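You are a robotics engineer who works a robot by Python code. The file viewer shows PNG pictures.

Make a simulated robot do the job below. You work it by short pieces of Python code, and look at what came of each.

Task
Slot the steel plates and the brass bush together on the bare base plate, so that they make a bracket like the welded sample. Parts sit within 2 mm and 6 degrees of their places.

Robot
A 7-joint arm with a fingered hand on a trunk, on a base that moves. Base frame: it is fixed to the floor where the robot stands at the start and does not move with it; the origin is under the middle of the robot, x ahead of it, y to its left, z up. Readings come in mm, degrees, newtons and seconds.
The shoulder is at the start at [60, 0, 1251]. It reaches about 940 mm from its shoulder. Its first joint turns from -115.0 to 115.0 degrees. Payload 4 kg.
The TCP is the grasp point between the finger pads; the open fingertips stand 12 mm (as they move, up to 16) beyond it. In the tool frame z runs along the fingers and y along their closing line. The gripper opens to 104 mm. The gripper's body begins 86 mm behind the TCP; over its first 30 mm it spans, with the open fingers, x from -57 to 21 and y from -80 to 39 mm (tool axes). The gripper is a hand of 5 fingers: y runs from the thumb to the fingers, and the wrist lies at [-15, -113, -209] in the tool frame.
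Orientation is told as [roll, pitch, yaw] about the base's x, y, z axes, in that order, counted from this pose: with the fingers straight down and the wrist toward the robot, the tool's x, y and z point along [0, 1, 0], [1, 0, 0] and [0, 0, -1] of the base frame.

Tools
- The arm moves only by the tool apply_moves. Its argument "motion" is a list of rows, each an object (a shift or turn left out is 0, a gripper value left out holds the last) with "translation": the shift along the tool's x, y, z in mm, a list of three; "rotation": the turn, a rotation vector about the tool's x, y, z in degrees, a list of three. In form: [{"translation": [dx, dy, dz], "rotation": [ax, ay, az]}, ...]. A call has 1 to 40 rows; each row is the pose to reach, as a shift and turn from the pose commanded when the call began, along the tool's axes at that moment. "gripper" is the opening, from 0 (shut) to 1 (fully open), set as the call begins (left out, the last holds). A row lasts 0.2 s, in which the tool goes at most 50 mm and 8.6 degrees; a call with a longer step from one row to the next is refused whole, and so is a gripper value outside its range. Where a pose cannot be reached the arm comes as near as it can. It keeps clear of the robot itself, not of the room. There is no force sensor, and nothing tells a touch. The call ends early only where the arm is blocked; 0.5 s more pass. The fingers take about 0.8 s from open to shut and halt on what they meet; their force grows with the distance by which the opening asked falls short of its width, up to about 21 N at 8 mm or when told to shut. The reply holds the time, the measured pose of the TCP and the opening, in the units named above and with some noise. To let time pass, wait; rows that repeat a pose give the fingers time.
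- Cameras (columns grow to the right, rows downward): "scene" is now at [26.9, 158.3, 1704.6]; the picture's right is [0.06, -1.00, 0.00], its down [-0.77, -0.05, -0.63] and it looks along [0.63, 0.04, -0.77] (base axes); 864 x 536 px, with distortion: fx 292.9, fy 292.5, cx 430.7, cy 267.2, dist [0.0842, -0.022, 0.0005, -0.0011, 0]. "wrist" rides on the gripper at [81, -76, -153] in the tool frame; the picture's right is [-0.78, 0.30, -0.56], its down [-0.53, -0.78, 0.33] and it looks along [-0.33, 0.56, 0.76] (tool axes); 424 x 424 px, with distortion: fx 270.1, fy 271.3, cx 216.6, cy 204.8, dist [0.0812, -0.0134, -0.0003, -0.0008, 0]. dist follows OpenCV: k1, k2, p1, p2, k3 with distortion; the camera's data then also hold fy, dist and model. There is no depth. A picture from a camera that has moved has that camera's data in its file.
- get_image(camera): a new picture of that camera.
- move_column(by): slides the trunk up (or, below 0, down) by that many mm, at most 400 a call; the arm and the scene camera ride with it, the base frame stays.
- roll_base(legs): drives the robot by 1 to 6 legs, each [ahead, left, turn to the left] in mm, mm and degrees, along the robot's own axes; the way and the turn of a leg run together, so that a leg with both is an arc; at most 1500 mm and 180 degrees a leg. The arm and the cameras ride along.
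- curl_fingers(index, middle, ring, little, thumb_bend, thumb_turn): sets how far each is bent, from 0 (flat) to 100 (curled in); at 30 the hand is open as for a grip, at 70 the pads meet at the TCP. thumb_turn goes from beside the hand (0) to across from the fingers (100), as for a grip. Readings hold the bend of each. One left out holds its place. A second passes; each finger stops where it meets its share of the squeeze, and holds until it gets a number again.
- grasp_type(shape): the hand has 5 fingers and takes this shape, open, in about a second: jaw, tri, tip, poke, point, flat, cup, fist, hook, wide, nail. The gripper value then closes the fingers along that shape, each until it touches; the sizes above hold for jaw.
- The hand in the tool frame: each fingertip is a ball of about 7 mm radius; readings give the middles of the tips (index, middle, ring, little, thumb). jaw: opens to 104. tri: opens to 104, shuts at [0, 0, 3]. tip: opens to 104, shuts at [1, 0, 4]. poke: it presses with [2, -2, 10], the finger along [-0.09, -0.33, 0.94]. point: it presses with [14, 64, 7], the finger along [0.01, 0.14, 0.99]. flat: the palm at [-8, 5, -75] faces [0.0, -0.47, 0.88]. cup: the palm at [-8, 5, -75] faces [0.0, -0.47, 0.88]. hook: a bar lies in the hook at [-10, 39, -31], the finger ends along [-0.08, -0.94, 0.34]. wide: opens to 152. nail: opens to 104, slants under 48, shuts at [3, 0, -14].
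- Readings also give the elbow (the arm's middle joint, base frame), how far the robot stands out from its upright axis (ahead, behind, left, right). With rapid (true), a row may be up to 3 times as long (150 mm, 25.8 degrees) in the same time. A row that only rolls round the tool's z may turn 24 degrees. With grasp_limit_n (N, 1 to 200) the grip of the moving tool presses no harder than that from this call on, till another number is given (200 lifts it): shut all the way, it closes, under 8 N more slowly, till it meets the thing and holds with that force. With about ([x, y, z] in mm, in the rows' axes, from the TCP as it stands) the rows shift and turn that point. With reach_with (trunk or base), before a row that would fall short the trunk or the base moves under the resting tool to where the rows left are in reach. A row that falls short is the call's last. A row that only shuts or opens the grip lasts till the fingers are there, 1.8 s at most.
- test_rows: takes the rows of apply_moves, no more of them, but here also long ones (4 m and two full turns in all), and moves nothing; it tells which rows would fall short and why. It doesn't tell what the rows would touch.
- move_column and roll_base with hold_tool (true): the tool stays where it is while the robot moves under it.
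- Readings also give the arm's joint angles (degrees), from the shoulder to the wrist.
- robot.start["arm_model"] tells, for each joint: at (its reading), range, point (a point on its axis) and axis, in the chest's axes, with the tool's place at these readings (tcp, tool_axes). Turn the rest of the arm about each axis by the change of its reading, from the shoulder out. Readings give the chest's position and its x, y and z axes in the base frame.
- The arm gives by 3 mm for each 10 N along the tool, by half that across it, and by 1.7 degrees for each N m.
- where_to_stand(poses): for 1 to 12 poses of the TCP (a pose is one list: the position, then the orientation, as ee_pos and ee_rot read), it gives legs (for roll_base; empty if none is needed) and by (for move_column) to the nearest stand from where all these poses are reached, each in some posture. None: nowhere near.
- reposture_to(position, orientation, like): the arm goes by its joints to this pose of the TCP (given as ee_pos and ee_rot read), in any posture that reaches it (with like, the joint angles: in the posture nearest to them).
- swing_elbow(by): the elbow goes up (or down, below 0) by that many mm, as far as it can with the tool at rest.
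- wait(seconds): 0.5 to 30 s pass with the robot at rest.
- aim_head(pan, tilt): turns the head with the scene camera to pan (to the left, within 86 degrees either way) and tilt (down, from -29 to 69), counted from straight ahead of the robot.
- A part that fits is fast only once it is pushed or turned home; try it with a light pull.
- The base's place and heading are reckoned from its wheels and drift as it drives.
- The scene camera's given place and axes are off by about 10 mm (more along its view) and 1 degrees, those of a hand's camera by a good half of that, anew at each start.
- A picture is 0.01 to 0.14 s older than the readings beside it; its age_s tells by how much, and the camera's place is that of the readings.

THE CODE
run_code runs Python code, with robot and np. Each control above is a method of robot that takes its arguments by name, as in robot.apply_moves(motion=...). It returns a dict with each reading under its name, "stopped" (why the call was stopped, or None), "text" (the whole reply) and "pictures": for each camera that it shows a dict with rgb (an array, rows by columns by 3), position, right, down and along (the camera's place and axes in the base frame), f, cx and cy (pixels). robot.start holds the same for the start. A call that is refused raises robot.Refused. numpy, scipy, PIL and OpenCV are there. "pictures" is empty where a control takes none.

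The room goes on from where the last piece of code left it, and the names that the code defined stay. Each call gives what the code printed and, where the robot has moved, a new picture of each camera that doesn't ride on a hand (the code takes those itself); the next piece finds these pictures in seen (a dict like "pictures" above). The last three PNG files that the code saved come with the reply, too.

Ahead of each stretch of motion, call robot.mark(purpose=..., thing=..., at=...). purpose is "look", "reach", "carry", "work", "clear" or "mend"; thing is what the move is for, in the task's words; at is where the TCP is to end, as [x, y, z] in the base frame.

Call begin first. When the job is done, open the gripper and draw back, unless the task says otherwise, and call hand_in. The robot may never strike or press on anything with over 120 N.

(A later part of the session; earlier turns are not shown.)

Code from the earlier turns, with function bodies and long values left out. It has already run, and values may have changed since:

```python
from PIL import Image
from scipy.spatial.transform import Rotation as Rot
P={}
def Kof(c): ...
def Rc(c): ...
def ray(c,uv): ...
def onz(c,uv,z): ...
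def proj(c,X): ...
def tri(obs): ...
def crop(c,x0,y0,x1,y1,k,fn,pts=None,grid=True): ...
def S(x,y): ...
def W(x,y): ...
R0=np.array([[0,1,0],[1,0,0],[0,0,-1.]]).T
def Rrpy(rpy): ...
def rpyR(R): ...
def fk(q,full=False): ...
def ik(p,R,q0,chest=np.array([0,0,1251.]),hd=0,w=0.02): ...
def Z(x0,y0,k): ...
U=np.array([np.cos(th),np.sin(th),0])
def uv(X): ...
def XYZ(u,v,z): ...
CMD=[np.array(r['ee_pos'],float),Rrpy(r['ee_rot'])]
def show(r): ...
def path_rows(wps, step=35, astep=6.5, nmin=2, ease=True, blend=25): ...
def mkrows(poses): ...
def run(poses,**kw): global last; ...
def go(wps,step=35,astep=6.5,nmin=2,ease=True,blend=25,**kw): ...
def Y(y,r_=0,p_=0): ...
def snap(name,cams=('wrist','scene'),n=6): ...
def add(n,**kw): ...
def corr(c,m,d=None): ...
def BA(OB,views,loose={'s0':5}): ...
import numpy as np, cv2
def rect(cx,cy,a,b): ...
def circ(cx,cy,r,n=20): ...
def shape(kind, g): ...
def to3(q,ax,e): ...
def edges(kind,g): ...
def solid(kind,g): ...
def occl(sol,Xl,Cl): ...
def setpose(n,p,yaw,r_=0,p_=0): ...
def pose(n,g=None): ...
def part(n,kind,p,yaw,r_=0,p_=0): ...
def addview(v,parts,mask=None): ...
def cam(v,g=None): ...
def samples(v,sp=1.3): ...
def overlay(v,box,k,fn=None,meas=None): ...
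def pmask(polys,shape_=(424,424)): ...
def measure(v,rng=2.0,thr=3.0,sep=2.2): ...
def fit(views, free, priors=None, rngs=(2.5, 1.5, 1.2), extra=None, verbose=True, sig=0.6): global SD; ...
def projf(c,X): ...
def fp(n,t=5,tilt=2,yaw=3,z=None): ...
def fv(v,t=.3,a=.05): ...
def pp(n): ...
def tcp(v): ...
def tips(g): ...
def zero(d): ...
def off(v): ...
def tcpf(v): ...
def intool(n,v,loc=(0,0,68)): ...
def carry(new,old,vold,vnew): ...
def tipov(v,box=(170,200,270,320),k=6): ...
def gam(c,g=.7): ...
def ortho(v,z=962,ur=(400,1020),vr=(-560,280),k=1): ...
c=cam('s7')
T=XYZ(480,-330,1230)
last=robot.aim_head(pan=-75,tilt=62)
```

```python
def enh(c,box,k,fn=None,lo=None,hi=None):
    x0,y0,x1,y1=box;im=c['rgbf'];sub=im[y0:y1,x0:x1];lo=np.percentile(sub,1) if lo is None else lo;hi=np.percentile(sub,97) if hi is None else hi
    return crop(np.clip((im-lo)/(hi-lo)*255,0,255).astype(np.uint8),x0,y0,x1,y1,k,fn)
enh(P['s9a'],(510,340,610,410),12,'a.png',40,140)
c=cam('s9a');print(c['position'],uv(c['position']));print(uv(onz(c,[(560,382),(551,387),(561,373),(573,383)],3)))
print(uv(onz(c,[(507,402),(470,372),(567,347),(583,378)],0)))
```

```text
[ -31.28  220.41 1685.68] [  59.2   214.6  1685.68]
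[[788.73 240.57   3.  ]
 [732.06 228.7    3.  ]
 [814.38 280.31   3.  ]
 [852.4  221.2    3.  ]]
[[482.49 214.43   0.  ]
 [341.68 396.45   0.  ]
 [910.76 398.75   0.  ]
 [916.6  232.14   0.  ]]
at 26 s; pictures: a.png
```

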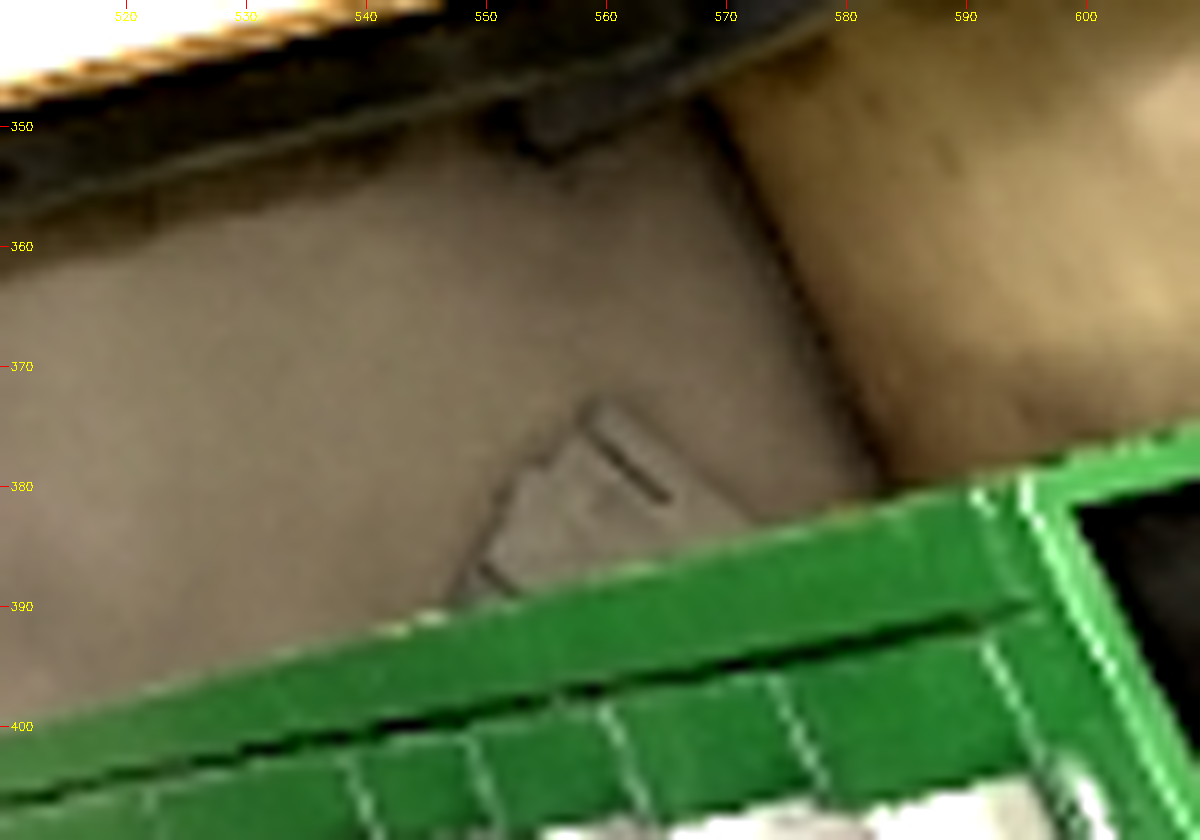

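```python
H2=lambda x,y:(x/2-.5,y/2-.5)
def T3(n,**kw):
    X,e=tri([(cam(v),q) for v,q in kw.items()]);print(n,uv(X),e)
T3('bench top FR',s8=(348.5,439),s9a=H2(981,706),s0=(320,460))
T3('bench top BR',s8=(377,240),s9a=H2(1431,600),s0=(297,256))
T3('leg foot front',s8=(376,459),s9a=H2(938,750),s0=(357,478))
T3('vise handle R',s8=(299,467.5),s9a=H2(931,651),s0=(272,508))
T3('vise hub',s8=(261,474),s9a=H2(910,596))
T3('cab top FL',s8=(401,348.5),s9a=H2(1196,760),s0=(352,355))
T3('cab bottom FL',s8=(413,423),s9a=H2(1015,805),s0=(388,424))
for z in(850,880,900): print(z,uv(onz(cam('s8'),[(348.5,439),(377,240),(299,467.5),(261,474),(221,470),(328,378),(262,457)],z)))
c=cam('s9a');ch=np.array(last['chest position']);Rch=np.array(last['chest axes']).T
print('base outline',((onz(c,[H2(920,820),H2(825,840),H2(767,940),H2(1000,878)],200)-[ch[0],ch[1],0])@Rch))
print('trunk',((onz(c,[H2(1050,875),H2(1100,900),H2(905,905),H2(1180,1070)],1130)-[ch[0],ch[1],0])@Rch))
print(last['text'])
```

```text
bench top FR [274.06 342.66 832.18] [[-0.2, -0.4], [0.3, 0.0], [0.2, 0.7]]
bench top BR [936.74 336.65 871.28] [[0.4, 0.4], [0.4, -0.6], [-0.1, 0.1]]
leg foot front [313.93 376.87  94.87] [[-0.7, 0.8], [-0.2, -0.0], [0.6, -1.3]]
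vise handle R [206.13 405.58 951.35] [[0.3, 0.3], [0.5, -0.5], [0.2, 0.6]]
vise hub [201.7  488.26 933.38] [[-0.6, -0.7], [-0.3, 0.6]]
cab top FL [440.35 210.46 984.36] [[-0.3, 0.5], [-1.5, 1.4], [-1.0, -2.0]]
cab bottom FL [468.85 211.33  47.65] [[0.6, -0.9], [-0.1, 0.8], [-1.1, 1.0]]
850 [[270.13 338.01 850.  ]
 [959.45 343.53 850.  ]
 [217.21 441.87 850.  ]
 [208.34 523.92 850.  ]
 [219.39 616.39 850.  ]
 [417.82 421.45 850.  ]
 [240.57 533.78 850.  ]]
880 [[265.14 331.13 880.  ]
 [930.17 336.46 880.  ]
 [214.08 431.33 880.  ]
 [205.52 510.5  880.  ]
 [216.18 599.71 880.  ]
 [407.62 411.64 880.  ]
 [236.61 520.01 880.  ]]
900 [[261.8  326.55 900.  ]
 [910.65 331.75 900.  ]
 [211.99 424.31 900.  ]
 [203.65 501.55 900.  ]
 [214.05 588.59 900.  ]
 [400.82 405.1  900.  ]
 [233.98 510.82 900.  ]]
base outline [[ 107.19  253.62  200.04]
 [-108.61  254.69  199.89]
 [-251.06  103.84  199.81]
 [ 250.73  117.47  200.16]]
trunk [[ 104.8   179.03 1130.05]
 [ 137.63  156.82 1130.07]
 [ -14.42  180.09 1129.96]
 [ 153.75   55.42 1130.1 ]]
clock: 26.1
ee_pos: [571.6, -110.1, 1228.7]
ee_rot: [0.2, 0.1, 4.9]
gripper_width: 25.3
shape: tri
bend: [60.0, 59.0, 95.0, 96.0, 60.0, 100.0]
fingertips: [[8.3, 21.1, 4.1], [-9.1, 21.4, 4.3], [-24.3, -7.1, -55.1], [-36.3, -8.4, -62.2], [0.4, -21.4, 2.8]]
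joint angles: [51.8, 8.7, 1.7, 108.2, 35.0, 36.9, -58.5]
elbow: [188.5, 18.5, 1596.8]
trunk travel left (down, up): [-831.0, 159.0]
robot x, y, heading: [90.8, 25.9, 20.0]
stands out: [464.0, 276.0, 276.0, 362.0]
chest position: [88.3, 26.5, 1251.4]
chest axes: [[0.9389, 0.3443, -0.0006], [-0.3443, 0.9389, 0.0002], [0.0007, 0.0001, 1.0]]
head pan, tilt: [-74.9, 62.0]
at 26 s; pictures: none, as the robot has not moved
```

```python
print('weld table feet',uv(onz(cam('s9a'),[H2(490,592),H2(497,441),H2(127,665),H2(30,750)],0)))
print('weld table top',uv(onz(cam('s9a'),[H2(300,450),H2(0,497)],850)))
print('right table feet',uv(onz(cam('s9b'),[H2(1075,740),H2(1470,825),H2(1520,920),H2(1728,940),H2(860,595)],0)))
print('right table top',uv(onz(cam('s9b'),[H2(1210,672),H2(1728,775)],800)))
for n,(cu,cv_,hd) in {'A':(20,270,23.5)}.items():
  for sz in(420,520,620):
    ch=XYZ(cu,cv_,sz)
    for tgt,rpy in [((810,255,10),[0,0,23.5]),((810,255,10),[0,-20,23.5]),((810,255,10),[-15,-20,23.5]),((600,290,10),[0,-20,23.5]),((450,290,10),[0,0,23.5])]:
        q,e=ik(XYZ(*tgt),Rrpy(rpy),np.array([0,70,0,70,0,10,0.]),ch,hd);pts=fk(q,True)[2];Rb=Rot.from_euler('z',hd,degrees=True).as_matrix()
        print(sz,tgt,rpy,q.round(0),round(e,1),'elbow',uv(Rb@pts[3]+ch).round(0),'wrist',uv(Rb@pts[5]+ch).round(0))
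Image.fromarray(np.hstack([enh(P['s0'],(290,290,400,490),5),enh(P['s8'],(330,290,440,490),5)])).save('a.png')
```

```text
weld table feet [[ -836.28  1149.2      0.  ]
 [ -832.89  1720.58     0.  ]
 [-1727.01  1157.66     0.  ]
 [-1890.31   975.14     0.  ]]
weld table top [[ -676.5   1008.74   850.  ]
 [-1077.2   1012.8    850.  ]]
right table feet [[ -480.97  -298.71     0.  ]
 [-1426.23  -304.08     0.  ]
 [-1480.73  -115.96     0.  ]
 [-1942.84  -166.97     0.  ]
 [  173.1   -594.98     0.  ]]
right table top [[ -420.31  -262.45   800.  ]
 [-1075.8   -260.48   800.  ]]
420 (810, 255, 10) [0, 0, 23.5] [ 4. 86.  3. 44. -1. 13. -4.] 0.0 elbow [428. 246. 443.] wrist [697. 240. 219.]
420 (810, 255, 10) [0, -20, 23.5] [  5.  85.   3.  59.  -6. -21.   1.] 0.0 elbow [427. 242. 451.] wrist [632. 240. 168.]
420 (810, 255, 10) [-15, -20, 23.5] [-15.  88. -24.  59.  30. -19. -10.] 0.0 elbow [417. 362. 432.] wrist [633. 295. 165.]
420 (600, 290, 10) [0, -20, 23.5] [ -1.  74.  -0. 105.   1. -56.   0.] 0.0 elbow [415. 275. 518.] wrist [422. 275. 168.]
420 (450, 290, 10) [0, 0, 23.5] [ -1.  66.   0. 124.   1. -47.   0.] 0.0 elbow [398. 276. 564.] wrist [337. 275. 219.]
520 (810, 255, 10) [0, 0, 23.5] [  3. 105.   3.  22.   0.  16.  -6.] 0.0 elbow [416. 249. 429.] wrist [697. 240. 219.]
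520 (810, 255, 10) [0, -20, 23.5] [  4. 102.   2.  41.  -8. -20.   3.] 0.0 elbow [421. 245. 447.] wrist [632. 240. 168.]
520 (810, 255, 10) [-15, -20, 23.5] [ -8. 104. -14.  40.  41. -21. -30.] 0.0 elbow [416. 318. 439.] wrist [633. 295. 165.]
520 (600, 290, 10) [0, -20, 23.5] [ -1.  90.   0.  91.   1. -58.  -0.] 0.0 elbow [429. 275. 518.] wrist [422. 275. 168.]
520 (450, 290, 10) [0, 0, 23.5] [ -1.  84.   0. 111.   1. -52.   0.] 0.0 elbow [427. 276. 557.] wrist [337. 275. 219.]
620 (810, 255, 10) [0, 0, 23.5] [  3. 123.   2.   2.   1.  14.  -5.] 32.5 elbow [372. 257. 429.] wrist [658. 244. 228.]
620 (810, 255, 10) [0, -20, 23.5] [  3. 128.  -6.   2.  -9.  -8.  14.] 14.7 elbow [353. 257. 403.] wrist [620. 243. 177.]
620 (810, 255, 10) [-15, -20, 23.5] [ -2. 129.  27.   2.  31. -16. -66.] 17.0 elbow [353. 277. 402.] wrist [619. 290. 175.]
620 (600, 290, 10) [0, -20, 23.5] [ -1. 107.   0.  72.   1. -56.  -0.] 0.0 elbow [414. 274. 518.] wrist [422. 275. 168.]
620 (450, 290, 10) [0, 0, 23.5] [ -1. 100.   0.  94.   1. -51.   0.] 0.0 elbow [424. 275. 558.] wrist [337. 275. 219.]
at 26 s; pictures: a.png
```

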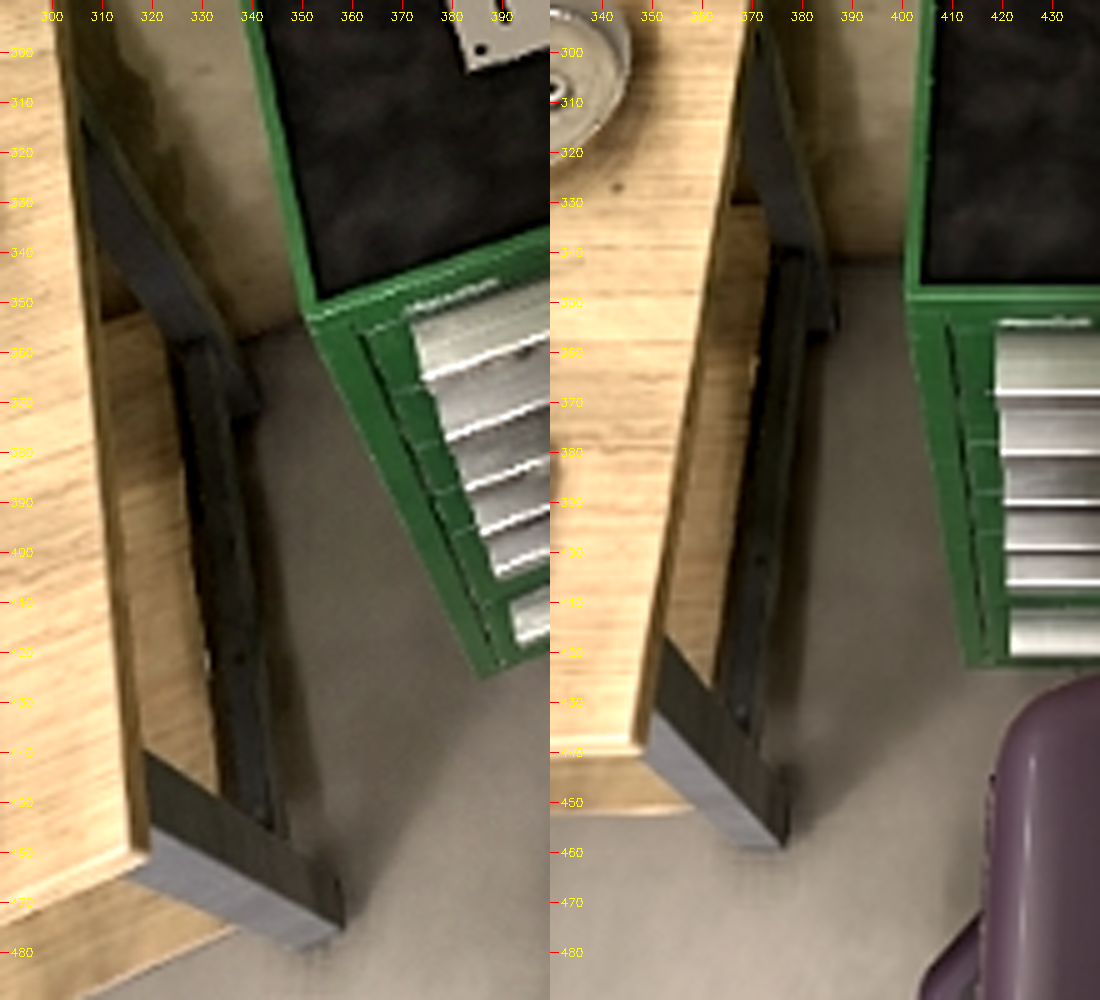

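```python
def sync(r):
    global last
    last=r;CMD[0]=np.array(r['ee_pos'],float);CMD[1]=Rrpy(r['ee_rot']);show(r);print('base uv',uv(np.r_[r['robot x, y, heading'][:2],0]),r['robot x, y, heading'][2],'chest z',r['chest position'][2],'elbow',uv(np.array(r['elbow'])),'out',r['stands out'])
robot.mark(purpose='mend',thing='fetch the fallen steel web plate from the floor',at=XYZ(170,285,330).tolist())
robot.aim_head(pan=-6,tilt=38)
sync(robot.roll_base(legs=[[-432,284,3.5]]))
go([(XYZ(170,285,1150),Y(23.5))],step=42)
sync(last)
```

```text
t 31.0 stop None uvz [  69.17   -7.18 1230.  ] rot [0.2, 0.0, 8.6] w 25.3 | cmd [  69.17   -7.18 1230.  ] [0.2 0.  8.6] q [51.8, 8.7, 1.7, 108.2, 35.0, 36.9, -58.5]
base uv [-339.11  285.17    0.  ] 23.8 chest z 1250.3 elbow [-249.13  245.61 1597.4 ] out [465.0, 276.0, 276.0, 362.0]
t 33.6 stop None uvz [ 168.96  288.02 1148.4 ] rot [-0.1, 0.1, 23.7] w 25.3 | cmd [ 170.  285. 1150.] [ 0.   0.  23.5] q [5.4, 12.6, 2.9, 119.5, 4.6, 11.0, -6.8]
t 33.6 stop None uvz [ 168.96  288.02 1148.4 ] rot [-0.1, 0.1, 23.7] w 25.3 | cmd [ 168.96  288.02 1148.4 ] [-0.1  0.1 23.7] q [5.4, 12.6, 2.9, 119.5, 4.6, 11.0, -6.8]
base uv [-339.39  285.29    0.  ] 23.8 chest z 1251.1 elbow [-206.27  277.46 1593.  ] out [569.0, 276.0, 276.0, 276.0]
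at 34 s; pictures: scene
```

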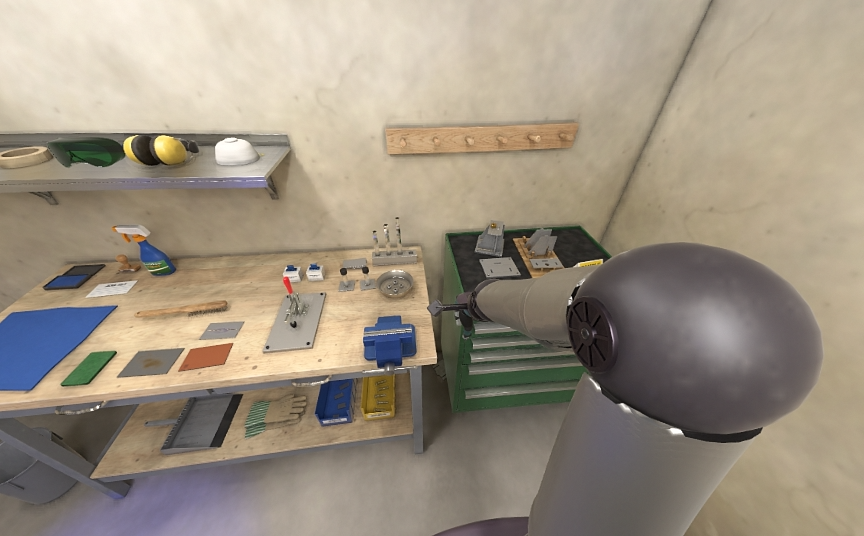

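```python
sync(robot.move_column(by=-400));sync(robot.move_column(by=-400))
snap('10')
enh(P['s10'],(370,170,540,330),7,'a.png');enh(P['w10'],(0,0,424,424),2,'b.png');
```

```text
t 39.0 stop None uvz [168.81 287.43 750.  ] rot [-0.1, 0.1, 23.8] w 25.3 | cmd [168.81 287.43 750.  ] [-0.1  0.1 23.8] q [6.2, 12.8, 3.7, 119.5, 4.2, 10.7, -6.6]
base uv [-339.39  285.29    0.  ] 23.8 chest z 853.5 elbow [-203.59  277.61 1193.8 ] out [569.0, 276.0, 276.0, 276.0]
t 44.4 stop None uvz [168.02 286.35 350.1 ] rot [-0.1, 0.1, 23.8] w 25.3 | cmd [168.02 286.35 350.1 ] [-0.1  0.1 23.8] q [6.3, 12.7, 3.8, 119.5, 4.3, 10.9, -6.8]
base uv [-339.39  285.29    0.  ] 23.8 chest z 452.5 elbow [-204.87  278.93  793.7 ] out [568.0, 276.0, 276.0, 276.0]
at 44 s; pictures: scene, a.png, b.png
```

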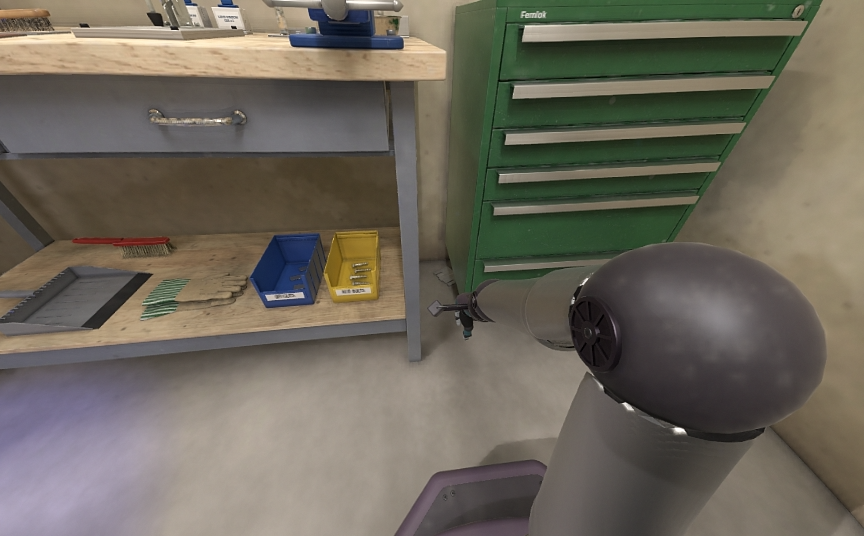

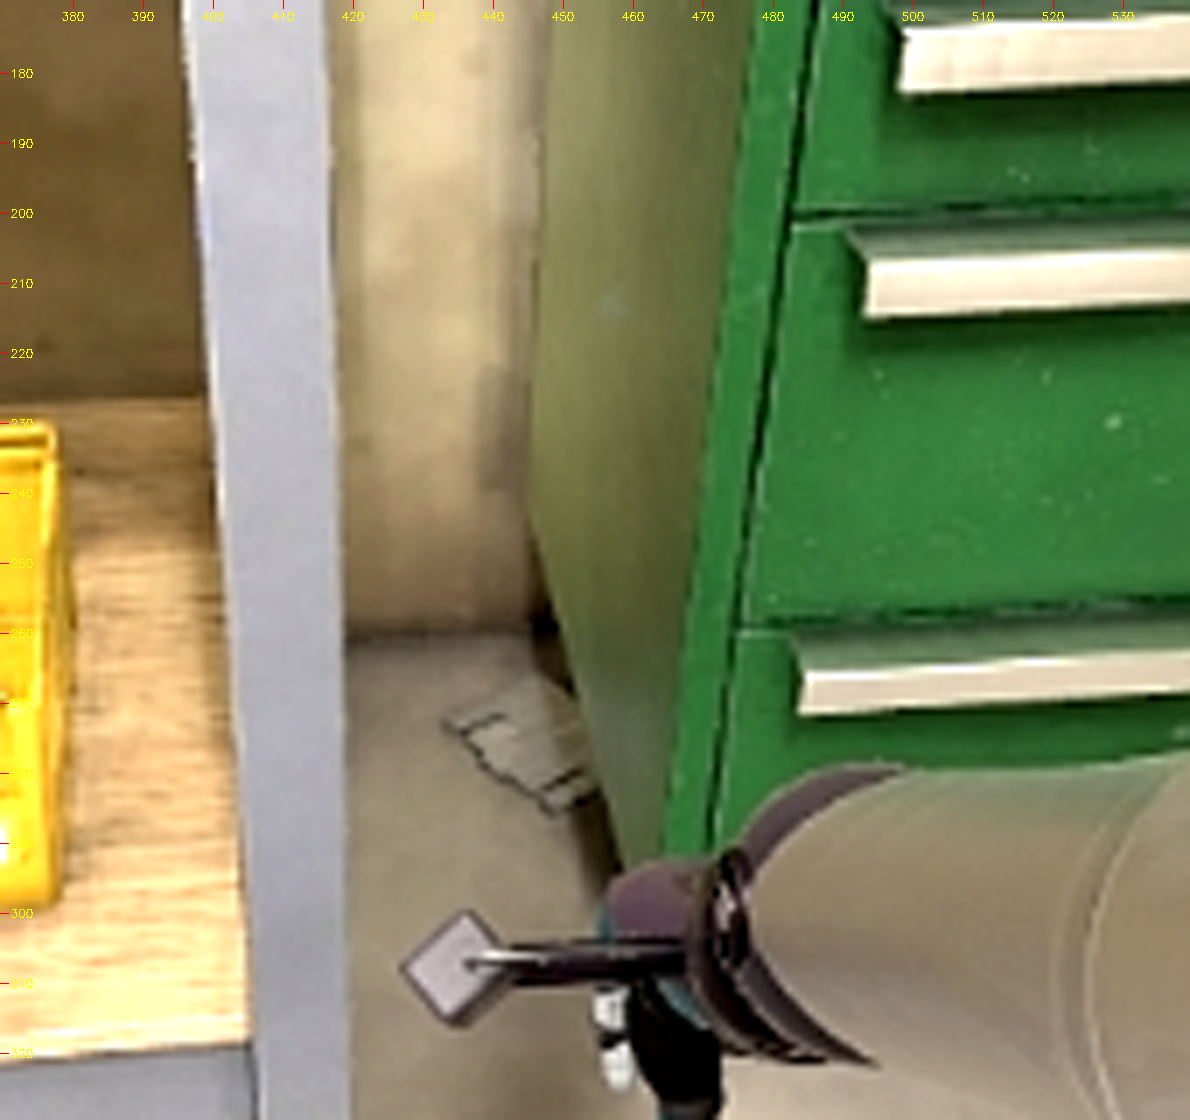

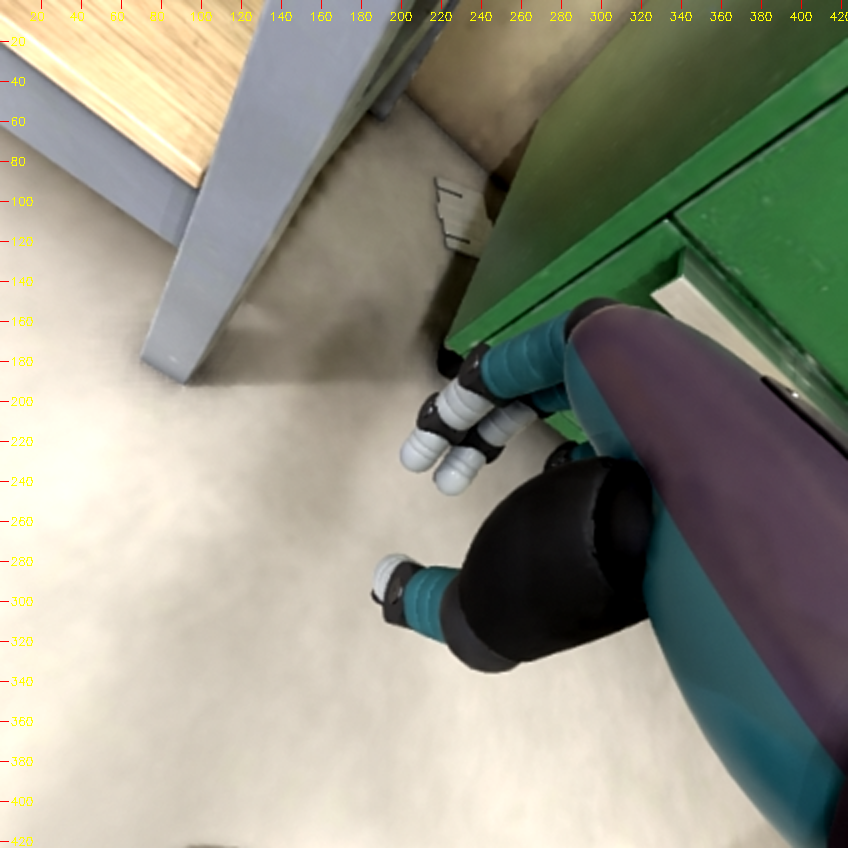

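```python
D7=Z(370,170,7)
c=cam('w10');cs=cam('s10')
print('w leg foot',uv(onz(c,[W(187,385),W(141,359),W(386,120),W(408,96),W(490,180)],0)))
print('s leg foot',uv(onz(cs,[(421,360.5),(409.5,361),D7(350,637),D7(525,630)],0)))
print('w plate',uv(onz(c,[W(436,177),W(445,249),W(484,188)],4)))
print('s plate',uv(onz(cs,[D7(443,722),D7(553,812),D7(535,675)],4)))
T3('plate c1',w10=W(436,177),s10=D7(443,722));T3('plate c2',w10=W(445,249),s10=D7(553,812))
T3('shelf corner',w10=W(199,186),s10=D7(248,1040));T3('rail low corner',w10=W(177,247),s10=(406,331));T3('drawer corner',w10=W(672,215),s10=D7(738,630));T3('handle end',w10=W(651,296),s10=D7(800,714))
T3('leg foot',w10=W(187,385),s10=(421,360.5))
print('cab lower corner',[uv(onz(c,[W(446,345),W(502,205)],z)) for z in(50,60,70,80)])
print('cab side s',[uv(onz(cs,[D7(531,520),D7(628,865)],z)) for z in(50,70,90)])
enh(P['w10'],(170,30,290,200),7,'a.png');
```

```text
w leg foot [[321.98 386.14   0.  ]
 [321.   428.46  -0.  ]
 [831.38 381.7    0.  ]
 [912.83 375.78   0.  ]
 [902.55 203.17   0.  ]]
s leg foot [[324.4  383.94   0.  ]
 [327.11 425.17   0.  ]
 [922.39 338.68   0.  ]
 [917.03 207.09   0.  ]]
w plate [[806.61 281.99   4.  ]
 [697.97 222.87   4.  ]
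 [868.94 208.03   4.  ]]
s plate [[810.43 282.22   4.  ]
 [707.95 220.34   4.  ]
 [856.82 209.1    4.  ]]
plate c1 [831.89 279.26 -13.74] [[-0.0, -0.0], [0.0, -0.0]]
plate c2 [787.81 202.96 -69.57] [[-0.1, -0.3], [0.2, 0.1]]
shelf corner [319.82 431.26 236.62] [[-0.3, 0.6], [-0.1, -0.2]]
rail low corner [318.7  430.96 176.85] [[-0.0, 0.8], [-0.2, -0.3]]
drawer corner [432.34 196.21 360.44] [[0.1, 0.7], [-0.2, -0.2]]
handle end [406.05 168.96 328.21] [[0.1, -0.5], [0.1, 0.2]]
leg foot [315.62 385.06  13.38] [[0.2, 0.3], [-0.1, -0.1]]
cab lower corner [array([[512.26, 184.27,  50.  ],
       [797.28, 186.73,  50.  ]]), array([[503.02, 188.22,  60.  ],
       [781.78, 190.63,  60.  ]]), array([[493.78, 192.17,  70.  ],
       [766.28, 194.52,  70.  ]]), array([[484.54, 196.13,  80.  ],
       [750.79, 198.42,  80.  ]])]
cab side s [array([[989.71, 193.09,  50.  ],
       [604.12, 192.54,  50.  ]]), array([[960.18, 198.44,  70.  ],
       [583.41, 197.9 ,  70.  ]]), array([[930.65, 203.79,  90.  ],
       [562.7 , 203.26,  90.  ]])]
at 44 s; pictures: a.png
```

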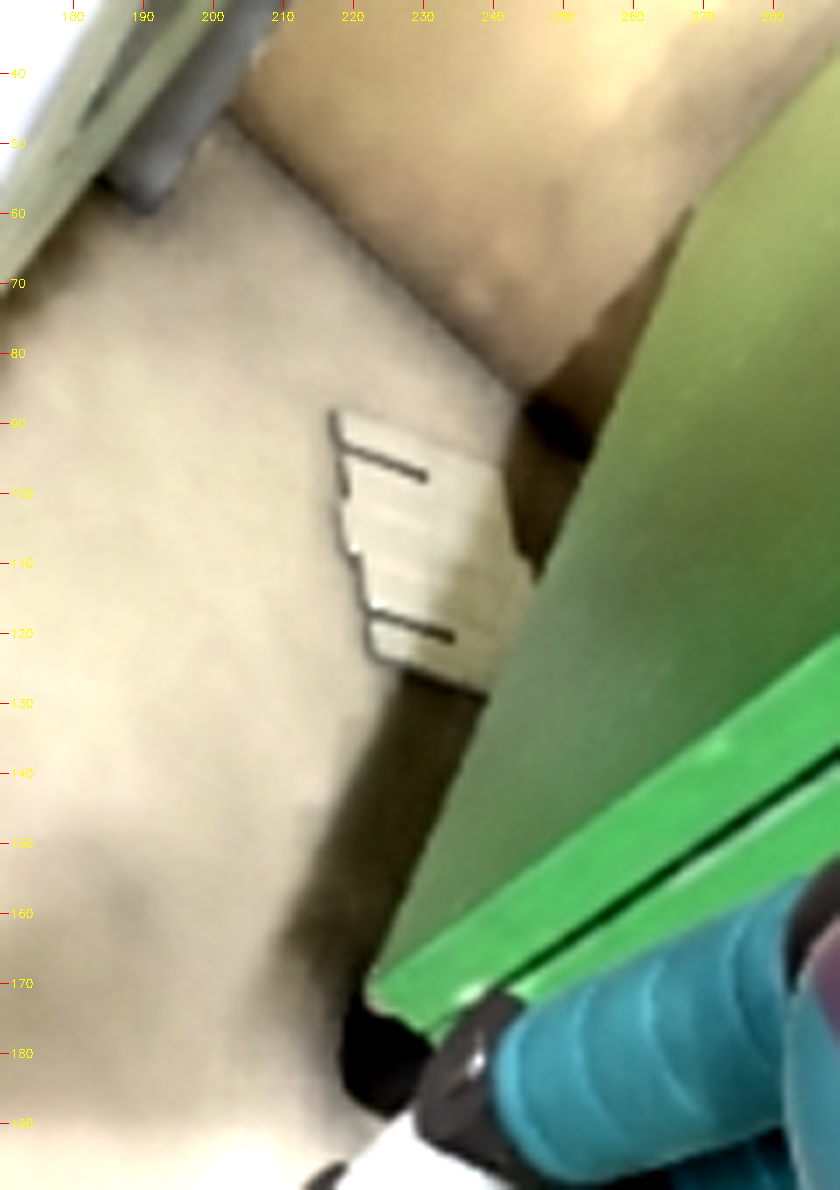

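```python
BOX={'cab':([432,-470,118],[905,213,985]),'handles':([402,-440,150],[440,172,950]),'casterF':([455,120,0],[545,200,120]),'casterR':([800,110,0],[890,190,120]),
'legF':([320,383,0],[368,430,830]),'legR':([829,380,0],[876,428,830]),'rail':([320,385,172],[876,1900,240]),'apron':([320,385,640],[876,1900,830]),'btop':([266,333,825],[920,1950,875]),'wall':([910,-600,0],[1000,2000,2000]),'vise':([190,400,870],[420,620,1000])}
def seg(a,b,r0,r1=None,n=6):
    r1=r0 if r1 is None else r1;return [np.r_[np.array(a)+(np.array(b)-np.array(a))*t,r0+(r1-r0)*t] for t in np.linspace(0,1,n)]
def handmodel(open_=0):
    H=[]
    for x in(4,-18,-40): H+=seg([x,22,-88],[x*.6-6,-75,-165],19,28)+seg([x,-25,-95],[x*.6-6,-80,-150],18,24,3)
    H+=seg([-15,-80,-165],[-15,-113,-209],38,43,3)+seg([5,-55,-100],[0,-40,-45],22,16,4)
    for x in(12,-8): H+=seg([x,22,-88],[x,30,-40],11,11,4)
    for x in(-28,-47): H+=seg([x,22,-88],[x,25,-50],11,11,3)+seg([x,25,-50],[x,-8,-55],10,9,3)
    H+=seg([12,30,-40],[4,3,-8],10,8,4)
    H+=[np.array([83,-79,-158,21.])]+seg([81,-76,-153],[10,-100,-190],7,7,4)
    return np.array(H)
HM=handmodel()
def clear(p,R,q0,ch,hd=23.8,HM=HM,det=False):
    q,e=ik(p,R,q0,ch,hd,w=.02);pts=fk(q,True)[2];Rb=Rot.from_euler('z',hd,degrees=True).as_matrix();el=Rb@pts[3]+ch;wr=Rb@pts[5]+ch;sh=Rb@pts[1]+ch
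    Sp=np.vstack([np.c_[HM[:,:3]@R.T+p,HM[:,3]],seg(wr,el,42,46,12),[np.r_[el,60]],seg(el,sh,52,52,8)]);X=uv(Sp[:,:3]);d={}
    for n,(lo,hi) in BOX.items(): d[n]=(np.linalg.norm(np.maximum(np.maximum(lo-X,X-hi),0),axis=1)-Sp[:,3]).min()
    d['floor']=(X[:,2]-Sp[:,3])[HM.shape[0]*0:][np.r_[HM[:,2]<-20,np.ones(len(Sp)-len(HM),bool)]].min()
    if det: return {k:round(v) for k,v in d.items() if v<45},q.round(0),round(e,1),uv(el).round(0),uv(wr).round(0)
    return min(d.values())-e*3
def RR(dyaw,pitch,roll): return Rot.from_euler('z',23.5,degrees=True).as_matrix()@Rot.from_euler('xyz',[roll,pitch,dyaw],degrees=True).as_matrix()@R0
qn=np.array([0,80,0,60,0,-10,0.]);res=[]
ch=XYZ(20,295,440)
for dy in(0,-15,-30):
  for pt in(-10,-25,-40):
    for ro in(0,-10,-20):
        R=RR(dy,pt,ro);tip=R@[2,-2,10]
        a=clear(XYZ(780,240,5)-tip,R,qn,ch)
        best=max((min(clear(XYZ(u_,v_,5)-tip,R,qn,ch) for u_ in(700,600,520,460)),v_) for v_ in(225,245,265))
        res.append((dy,pt,ro,round(a),round(best[0]),best[1]))
for x in sorted(res,key=lambda x:-min(x[3],x[4]))[:14]: print(x)
```

```text
(0, -40, -10, -1, -4, 245)
(-15, -40, 0, 3, -9, 245)
(0, -40, -20, 5, -11, 225)
(0, -25, -10, -13, -8, 245)
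(0, -10, -10, -14, -9, 245)
(-15, -25, 0, -14, -11, 245)
(-15, -25, -10, -6, -15, 225)
(-15, -40, -10, 5, -15, 225)
(0, -25, -20, -12, -19, 225)
(-30, -25, 0, -5, -19, 225)
(-30, -40, 0, 7, -19, 225)
(-15, -10, 0, -23, -4, 265)
(0, -40, 0, -30, -30, 265)
(0, -25, 0, -33, -31, 265)
at 44 s; pictures: none, as the robot has not moved
```

```python
for dy,pt,ro in[(0,-40,-10),(-15,-40,0),(0,-25,-10)]:
    R=RR(dy,pt,ro);tip=R@[2,-2,10]
    for tg in[(780,240),(700,255),(600,255),(520,255),(460,255)]:
        print(dy,pt,ro,tg,clear(XYZ(*tg,5)-tip,R,qn,ch,det=True))
rows=mkrows([(XYZ(300,280,100),RR(0,-30,-5))])
print(robot.test_rows(motion=rows)['text'])
```

```text
0 -40 -10 (780, 240) ({'cab': -1, 'casterF': 19, 'casterR': 33, 'legF': 40, 'floor': 6}, array([  1.,  92.,  -5.,  67.,   7., -56.,  -6.]), np.float64(0.0), array([429., 289., 427.]), array([554., 261., 101.]))
0 -40 -10 (700, 255) ({'cab': 6, 'casterF': 24, 'legF': 30, 'floor': 6}, array([ -1.,  89.,  -5.,  84.,   9., -70.,  -4.]), np.float64(0.0), array([429., 303., 447.]), array([474., 276., 101.]))
0 -40 -10 (600, 255) ({'cab': 6, 'casterF': 9, 'legF': 27, 'floor': 6}, array([ -2.,  89.,  -5., 100.,   9., -86.,  -2.]), np.float64(0.0), array([429., 307., 445.]), array([374., 276., 101.]))
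0 -40 -10 (520, 255) ({'cab': 6, 'casterF': 6, 'legF': -2, 'floor': 6}, array([ -2.,  93.,  -5., 110.,   9., -99.,   1.]), np.float64(0.0), array([428., 308., 423.]), array([294., 276., 101.]))
0 -40 -10 (460, 255) ({'cab': 13, 'casterF': 14, 'legF': 4, 'floor': 6}, array([  -2.,   98.,   -4.,  116.,   10., -110.,    2.]), np.float64(0.0), array([426., 307., 392.]), array([234., 276., 101.]))
-15 -40 0 (780, 240) ({'cab': 3, 'casterF': 40, 'casterR': 39, 'legF': 36, 'floor': 7}, array([  0.,  92.,  -2.,  66.,  17., -56.,  -4.]), np.float64(0.0), array([429., 294., 427.]), array([557., 282., 101.]))
-15 -40 0 (700, 255) ({'cab': 7, 'casterF': 34, 'legF': 25, 'rail': 40, 'floor': 7}, array([ -2.,  89.,  -2.,  83.,  17., -69.,  -0.]), np.float64(0.0), array([429., 309., 448.]), array([477., 297., 101.]))
-15 -40 0 (600, 255) ({'cab': 7, 'casterF': 7, 'legF': 22, 'rail': 39, 'floor': 7}, array([ -2.,  89.,  -2., 100.,  17., -85.,   5.]), np.float64(0.0), array([429., 312., 447.]), array([377., 297., 101.]))
-15 -40 0 (520, 255) ({'cab': 7, 'casterF': 1, 'legF': -8, 'rail': 38, 'floor': 7}, array([ -3.,  92.,  -2., 110.,  17., -98.,   8.]), np.float64(0.0), array([428., 312., 425.]), array([297., 297., 101.]))
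-15 -40 0 (460, 255) ({'cab': 18, 'casterF': 17, 'legF': -14, 'rail': 39, 'floor': 7}, array([  -2.,   97.,   -1.,  115.,   18., -108.,   10.]), np.float64(0.0), array([426., 309., 396.]), array([237., 297., 101.]))
0 -25 -10 (780, 240) ({'cab': -13, 'casterF': 40, 'casterR': 16, 'legF': 31, 'floor': 22}, array([ -1.,  86.,  -8.,  67.,   8., -35.,  -6.]), np.float64(0.0), array([428., 301., 466.]), array([587., 261., 156.]))
0 -25 -10 (700, 255) ({'cab': 1, 'casterF': 30, 'legF': 21, 'rail': 45, 'floor': 22}, array([ -3.,  81.,  -7.,  86.,   9., -48.,  -5.]), np.float64(0.0), array([424., 312., 495.]), array([507., 276., 156.]))
0 -25 -10 (600, 255) ({'cab': 1, 'casterF': 14, 'legF': 21, 'rail': 45, 'floor': 22}, array([ -3.,  80.,  -6., 103.,   8., -65.,  -3.]), np.float64(0.0), array([423., 312., 504.]), array([407., 276., 156.]))
0 -25 -10 (520, 255) ({'cab': 1, 'casterF': 6, 'legF': 5, 'rail': 45, 'floor': 22}, array([ -3.,  82.,  -6., 115.,   7., -78.,  -2.]), np.float64(0.0), array([425., 312., 490.]), array([327., 276., 156.]))
0 -25 -10 (460, 255) ({'cab': 1, 'casterF': 6, 'legF': -2, 'rail': 45, 'floor': 22}, array([ -3.,  86.,  -5., 122.,   8., -89.,  -0.]), np.float64(0.0), array([428., 313., 465.]), array([267., 276., 156.]))
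every row is in reach
fingertips at the last pose, as now bent (base frame): [[181.0, 392.0, 106.0], [186.0, 377.0, 107.0], [141.0, 345.0, 145.0], [141.0, 333.0, 151.0], [149.0, 370.0, 86.0]]
at 44 s; pictures: scene
```

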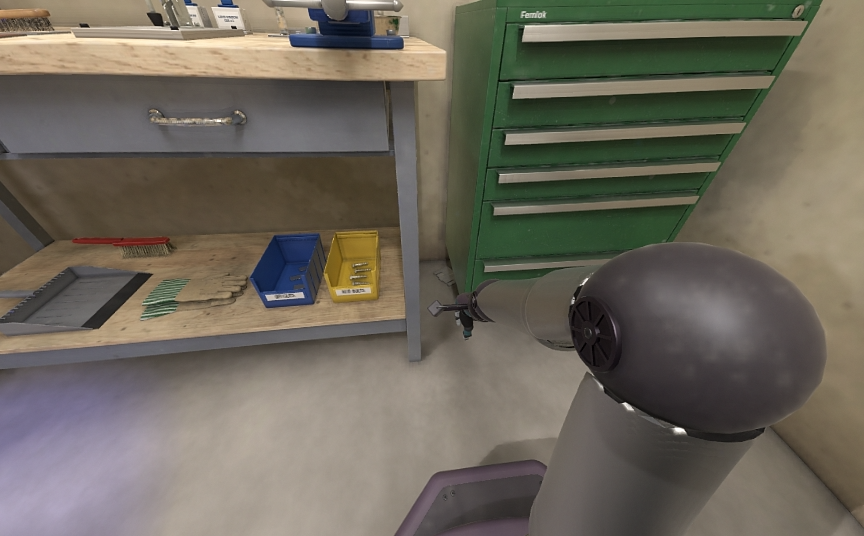

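```python
from scipy.optimize import minimize
LO=np.array([b[0] for b in BOX.values()],float);HI=np.array([b[1] for b in BOX.values()],float);BN=list(BOX)
def dists(p,R,S,HM=HM):
    W_=p+R@[-15,-113,-209];d=W_-S;L=np.linalg.norm(d);n=np.array([0,0,1.])-d*d[2]/L**2;n/=np.linalg.norm(n);el=S+d/2+n*np.sqrt(max(350**2-L*L/4,1))
    t=np.linspace(0,1,14)[:,None];Sp=np.vstack([np.c_[HM[:,:3]@R.T+p,HM[:,3]],np.c_[W_+(el-W_)*t,42+4*t],[np.r_[el,60]]]);X=uv(Sp[:,:3])
    D=np.maximum(LO[:,None]-X,X-HI[:,None]);D=np.linalg.norm(np.maximum(D,0),axis=2)+np.minimum(D.max(2),0)-Sp[:,3]
    fl=(X[:len(HM),2]-HM[:,3])[HM[:,2]<-30]
    return D,fl,L
US=np.arange(780,259,-20.)
def shoulder(u_): return XYZ(min(80,u_-430),292,440)
def path_eval(x,z=5):
    out=[]
    for u_,(v_,dy,pt,ro) in zip(US,x):
        R=RR(dy,pt,ro);out.append(dists(XYZ(u_,v_,z)-R@[2,-2,10],R,shoulder(u_)))
    return out
KN=np.array([780,700,620,540,480,420,360,260.])
def interp(k): return np.array([np.interp(-US,-KN,k[:,j]) for j in range(4)]).T
def cost(y):
    k=y.reshape(-1,4);x=interp(k);c=0
    for z in(5,20):
        for D,fl,L in path_eval(x,z): c+=np.exp(-np.minimum(D.min(1),60)/7).sum()+np.exp(-(fl.min()+5)/7)+np.exp((L-690)/5)
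    c+=((k[0,0]-238)/4)**2+2e-4*(np.diff(k[:,1:],axis=0)**2).sum()+3e-4*(np.diff(k[:,0])**2).sum()+2e-5*(k[:,1:]**2).sum()
    return c
best=None
for init in([250,0,-25,-12],[255,-20,-25,0],[270,15,-15,-25]):
    o=minimize(cost,np.tile(init,(len(KN),1)).astype(float).ravel(),method='L-BFGS-B',options=dict(maxiter=60,eps=.05));print(round(o.fun,2))
    if best is None or o.fun<best.fun: best=o
KB=best.x.reshape(-1,4);print(np.c_[KN,KB])
for u_,(D,fl,L) in zip(US,path_eval(interp(KB))): print(u_,{BN[i]:(round(D[i].min()),int(D[i].argmin())) for i in range(len(BN)) if D[i].min()<30},round(fl.min()),round(L))
print(len(HM))
```

```text
2.05
6.32
2.05
[[780.   238.07  28.11  -5.72 -45.63]
 [700.   249.62  27.58  -5.27 -40.56]
 [620.   254.69  29.27   1.04 -36.66]
 [540.   257.07  43.08  14.55 -35.68]
 [480.   260.8   48.98  14.07 -34.47]
 [420.   263.3   43.04   4.5  -28.73]
 [360.   263.27  35.33   0.13 -21.63]
 [260.   263.18  32.11  -0.6  -18.32]]
780.0 {'cab': (28, 77)} 25 591
760.0 {'cab': (29, 77)} 26 574
740.0 {'cab': (29, 77)} 27 557
720.0 {'cab': (29, 77)} 27 539
700.0 {'cab': (30, 77)} 28 522
680.0 {'cab': (30, 77)} 28 506
660.0 {} 28 491
640.0 {} 28 476
620.0 {} 28 461
600.0 {'cab': (29, 77)} 26 447
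580.0 {'cab': (28, 77)} 24 433
560.0 {'cab': (28, 77)} 22 419
540.0 {'cab': (29, 77), 'legF': (26, 58)} 20 406
520.0 {'cab': (26, 77), 'legF': (25, 58)} 20 389
500.0 {'cab': (25, 77), 'legF': (30, 58)} 20 380
480.0 {} 21 380
460.0 {} 24 378
440.0 {} 27 377
420.0 {} 30 376
400.0 {} 33 377
380.0 {} 35 378
360.0 {} 37 379
340.0 {} 37 379
320.0 {} 38 380
300.0 {} 38 380
280.0 {} 38 381
260.0 {} 39 381
63
at 44 s; pictures: none, as the robot has not moved
```

```python
def cost2(y):
    k=y.reshape(-1,4);return cost(y)+.02*(np.maximum(-k[:,3]-22,0)**2).sum()+8e-4*(np.diff(k[:,1:],axis=0)**2).sum()
best=None
for init in(KB,np.tile([255,10,-20,-22],(8,1)),np.tile([265,25,0,-22],(8,1))):
    o=minimize(cost2,init.astype(float).ravel(),method='L-BFGS-B',options=dict(maxiter=80,eps=.05));print(round(o.fun,2))
    if best is None or o.fun<best.fun: best=o
KC=best.x.reshape(-1,4);print(np.c_[KN,KC])
for u_,x,(D,fl,L) in zip(US,interp(KC),path_eval(interp(KC))):
    R=RR(*x[1:]);print(u_,{BN[i]:(round(D[i].min()),int(D[i].argmin())) for i in range(len(BN)) if D[i].min()<30},round(fl.min()),clear(XYZ(u_,x[0],5)-R@[2,-2,10],R,qn,shoulder(u_)-60*U,det=True)[1:])
```

```text
5.41
5.41
5.42
[[780.   238.9    9.8   -5.58 -26.39]
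 [700.   270.07  12.82 -11.52 -23.57]
 [620.   275.32  18.96  -8.04 -24.54]
 [540.   269.63  33.78   8.02 -24.71]
 [480.   268.63  45.23  13.04 -22.74]
 [420.   269.81  45.6    8.35 -22.12]
 [360.   267.59  44.08   5.9  -19.94]
 [260.   266.34  43.32   5.   -19.08]]
780.0 {'cab': (11, 24), 'casterR': (24, 50)} 35 (array([-17.,  89., -32.,  59.,  10.,  -6.,  -0.]), np.float64(0.0), array([414., 395., 449.]), array([637., 298., 197.]))
760.0 {'cab': (17, 24)} 34 (array([-17.,  86., -28.,  66.,  13., -13.,  -6.]), np.float64(0.0), array([412., 396., 466.]), array([612., 300., 195.]))
740.0 {'cab': (22, 24)} 33 (array([-16.,  83., -24.,  72.,  14., -19., -10.]), np.float64(0.0), array([412., 392., 482.]), array([587., 303., 192.]))
720.0 {'cab': (28, 24)} 33 (array([-15.,  81., -20.,  78.,  14., -25., -12.]), np.float64(0.0), array([412., 386., 495.]), array([562., 305., 189.]))
700.0 {} 32 (array([-15.,  79., -17.,  83.,  13., -31., -13.]), np.float64(0.0), array([412., 380., 505.]), array([537., 307., 186.]))
680.0 {} 32 (array([-14.,  78., -16.,  87.,  11., -34., -14.]), np.float64(0.0), array([411., 378., 513.]), array([519., 305., 188.]))
660.0 {'cab': (30, 77)} 33 (array([-14.,  77., -15.,  91.,   9., -36., -14.]), np.float64(0.0), array([409., 376., 520.]), array([500., 304., 190.]))
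640.0 {'cab': (29, 77)} 33 (array([-14.,  76., -15.,  95.,   7., -39., -15.]), np.float64(0.0), array([408., 375., 527.]), array([482., 303., 192.]))
620.0 {'cab': (29, 77)} 34 (array([-14.,  75., -14.,  99.,   6., -41., -15.]), np.float64(0.0), array([407., 374., 532.]), array([464., 302., 194.]))
600.0 {'cab': (24, 77)} 37 (array([-13.,  73., -14., 101.,   1., -39., -16.]), np.float64(0.0), array([405., 368., 542.]), array([455., 295., 203.]))
580.0 {'cab': (21, 77)} 35 (array([-12.,  72., -14., 104.,  -4., -37., -18.]), np.float64(0.0), array([403., 364., 551.]), array([446., 291., 211.]))
560.0 {'cab': (20, 77), 'rail': (28, 58)} 33 (array([-12.,  70., -14., 106.,  -8., -35., -19.]), np.float64(0.0), array([401., 362., 559.]), array([438., 288., 219.]))
540.0 {'cab': (20, 77), 'legF': (29, 58), 'rail': (27, 58)} 30 (array([-12.,  69., -14., 108., -11., -33., -21.]), np.float64(0.0), array([398., 362., 565.]), array([430., 288., 225.]))
520.0 {'cab': (16, 77), 'legF': (20, 58)} 30 (array([-11.,  68., -13., 111., -15., -35., -23.]), np.float64(0.0), array([398., 354., 570.]), array([416., 282., 228.]))
500.0 {'cab': (17, 77), 'legF': (21, 58)} 29 (array([ -9.,  68., -12., 112., -19., -34., -25.]), np.float64(0.0), array([388., 346., 574.]), array([402., 277., 231.]))
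480.0 {'cab': (26, 26), 'legF': (28, 58)} 28 (array([ -7.,  67., -11., 111., -23., -31., -26.]), np.float64(0.0), array([368., 336., 578.]), array([388., 274., 234.]))
460.0 {'cab': (29, 26)} 29 (array([ -6.,  67., -11., 111., -24., -33., -26.]), np.float64(0.0), array([349., 329., 577.]), array([364., 269., 232.]))
440.0 {} 30 (array([ -5.,  67., -10., 112., -25., -35., -26.]), np.float64(0.0), array([331., 322., 575.]), array([340., 264., 230.]))
420.0 {} 31 (array([ -4.,  68., -10., 112., -26., -37., -25.]), np.float64(0.0), array([312., 315., 574.]), array([316., 260., 229.]))
400.0 {} 32 (array([ -3.,  68.,  -9., 112., -27., -38., -25.]), np.float64(0.0), array([292., 308., 574.]), array([296., 256., 228.]))
380.0 {} 33 (array([ -1.,  68.,  -9., 112., -28., -38., -24.]), np.float64(0.0), array([272., 301., 574.]), array([276., 252., 228.]))
360.0 {} 34 (array([  0.,  68.,  -8., 112., -29., -38., -23.]), np.float64(0.0), array([252., 293., 574.]), array([255., 248., 227.]))
340.0 {} 34 (array([  0.,  68.,  -8., 112., -29., -38., -23.]), np.float64(0.0), array([232., 292., 574.]), array([235., 247., 227.]))
320.0 {} 34 (array([  1.,  68.,  -8., 112., -29., -38., -23.]), np.float64(0.0), array([212., 290., 574.]), array([215., 246., 227.]))
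300.0 {} 35 (array([  1.,  68.,  -8., 112., -29., -39., -23.]), np.float64(0.0), array([192., 288., 574.]), array([195., 245., 227.]))
280.0 {} 35 (array([  1.,  68.,  -8., 112., -30., -39., -23.]), np.float64(0.0), array([172., 287., 574.]), array([175., 244., 227.]))
260.0 {} 35 (array([  2.,  68.,  -7., 112., -30., -39., -22.]), np.float64(0.0), array([152., 285., 574.]), array([155., 243., 227.]))
at 44 s; pictures: none, as the robot has not moved
```

```python
def pk(u_,v_,z,dy,pt,ro): R=RR(dy,pt,ro);return XYZ(u_,v_,z)-R@[2,-2,10],R
for o_ in[(264,38,8,-28),(262,40,8,-32),(266,42,8,-28)]:
    m={}
    for u_ in np.arange(200,561,20):
        D,fl,L=dists(*pk(u_,o_[0],22,*o_[1:]),XYZ(u_-480,290,452))
        for i in range(len(BN)): m[BN[i]]=min(m.get(BN[i],99),round(D[i].min()))
    print(o_,{k:v for k,v in m.items() if v<40})
robot.mark(purpose='mend',thing='fetch the fallen steel web plate from the floor',at=pk(200,258,25,40,8,-30)[0].tolist())
r=robot.grasp_type(shape='poke');print(r['fingertips'],r['bend'])
r=go([pk(200,258,25,40,8,-30)],step=40);print('elbow',uv(np.array(r['elbow'])),r['chest position'],r['stands out'])
snap('11');enh(P['w11'],(0,0,424,424),2,'b.png');enh(P['s11'],(370,240,540,420),6,'a.png');
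```

```text
(264, 38, 8, -28) {'cab': 16, 'legF': 17, 'rail': 29}
(262, 40, 8, -32) {'cab': 18, 'legF': 19, 'rail': 38}
(266, 42, 8, -28) {'cab': 11, 'legF': 25, 'rail': 36}
[[1.8, 4.7, 4.8], [-9.0, -2.9, -41.7], [-25.1, -6.7, -49.8], [-38.7, -8.9, -56.6], [11.0, -0.6, -38.6]] [67.0, 90.0, 92.0, 93.0, 100.0, 94.0]
t 49.4 stop None uvz [201.63 263.34  32.2 ] rot [-29.9, 8.0, 63.0] w 0.0 | cmd [200.45 262.64  34.29] [-30.    8.   63.5] q [-8.3, 68.7, -10.4, 106.5, -8.8, -35.1, -34.2]
elbow [ 39.21 334.18 581.4 ] [-426.0, 127.3, 452.5] [585.0, 276.0, 276.0, 276.0]
at 49 s; pictures: scene, b.png, a.png
```

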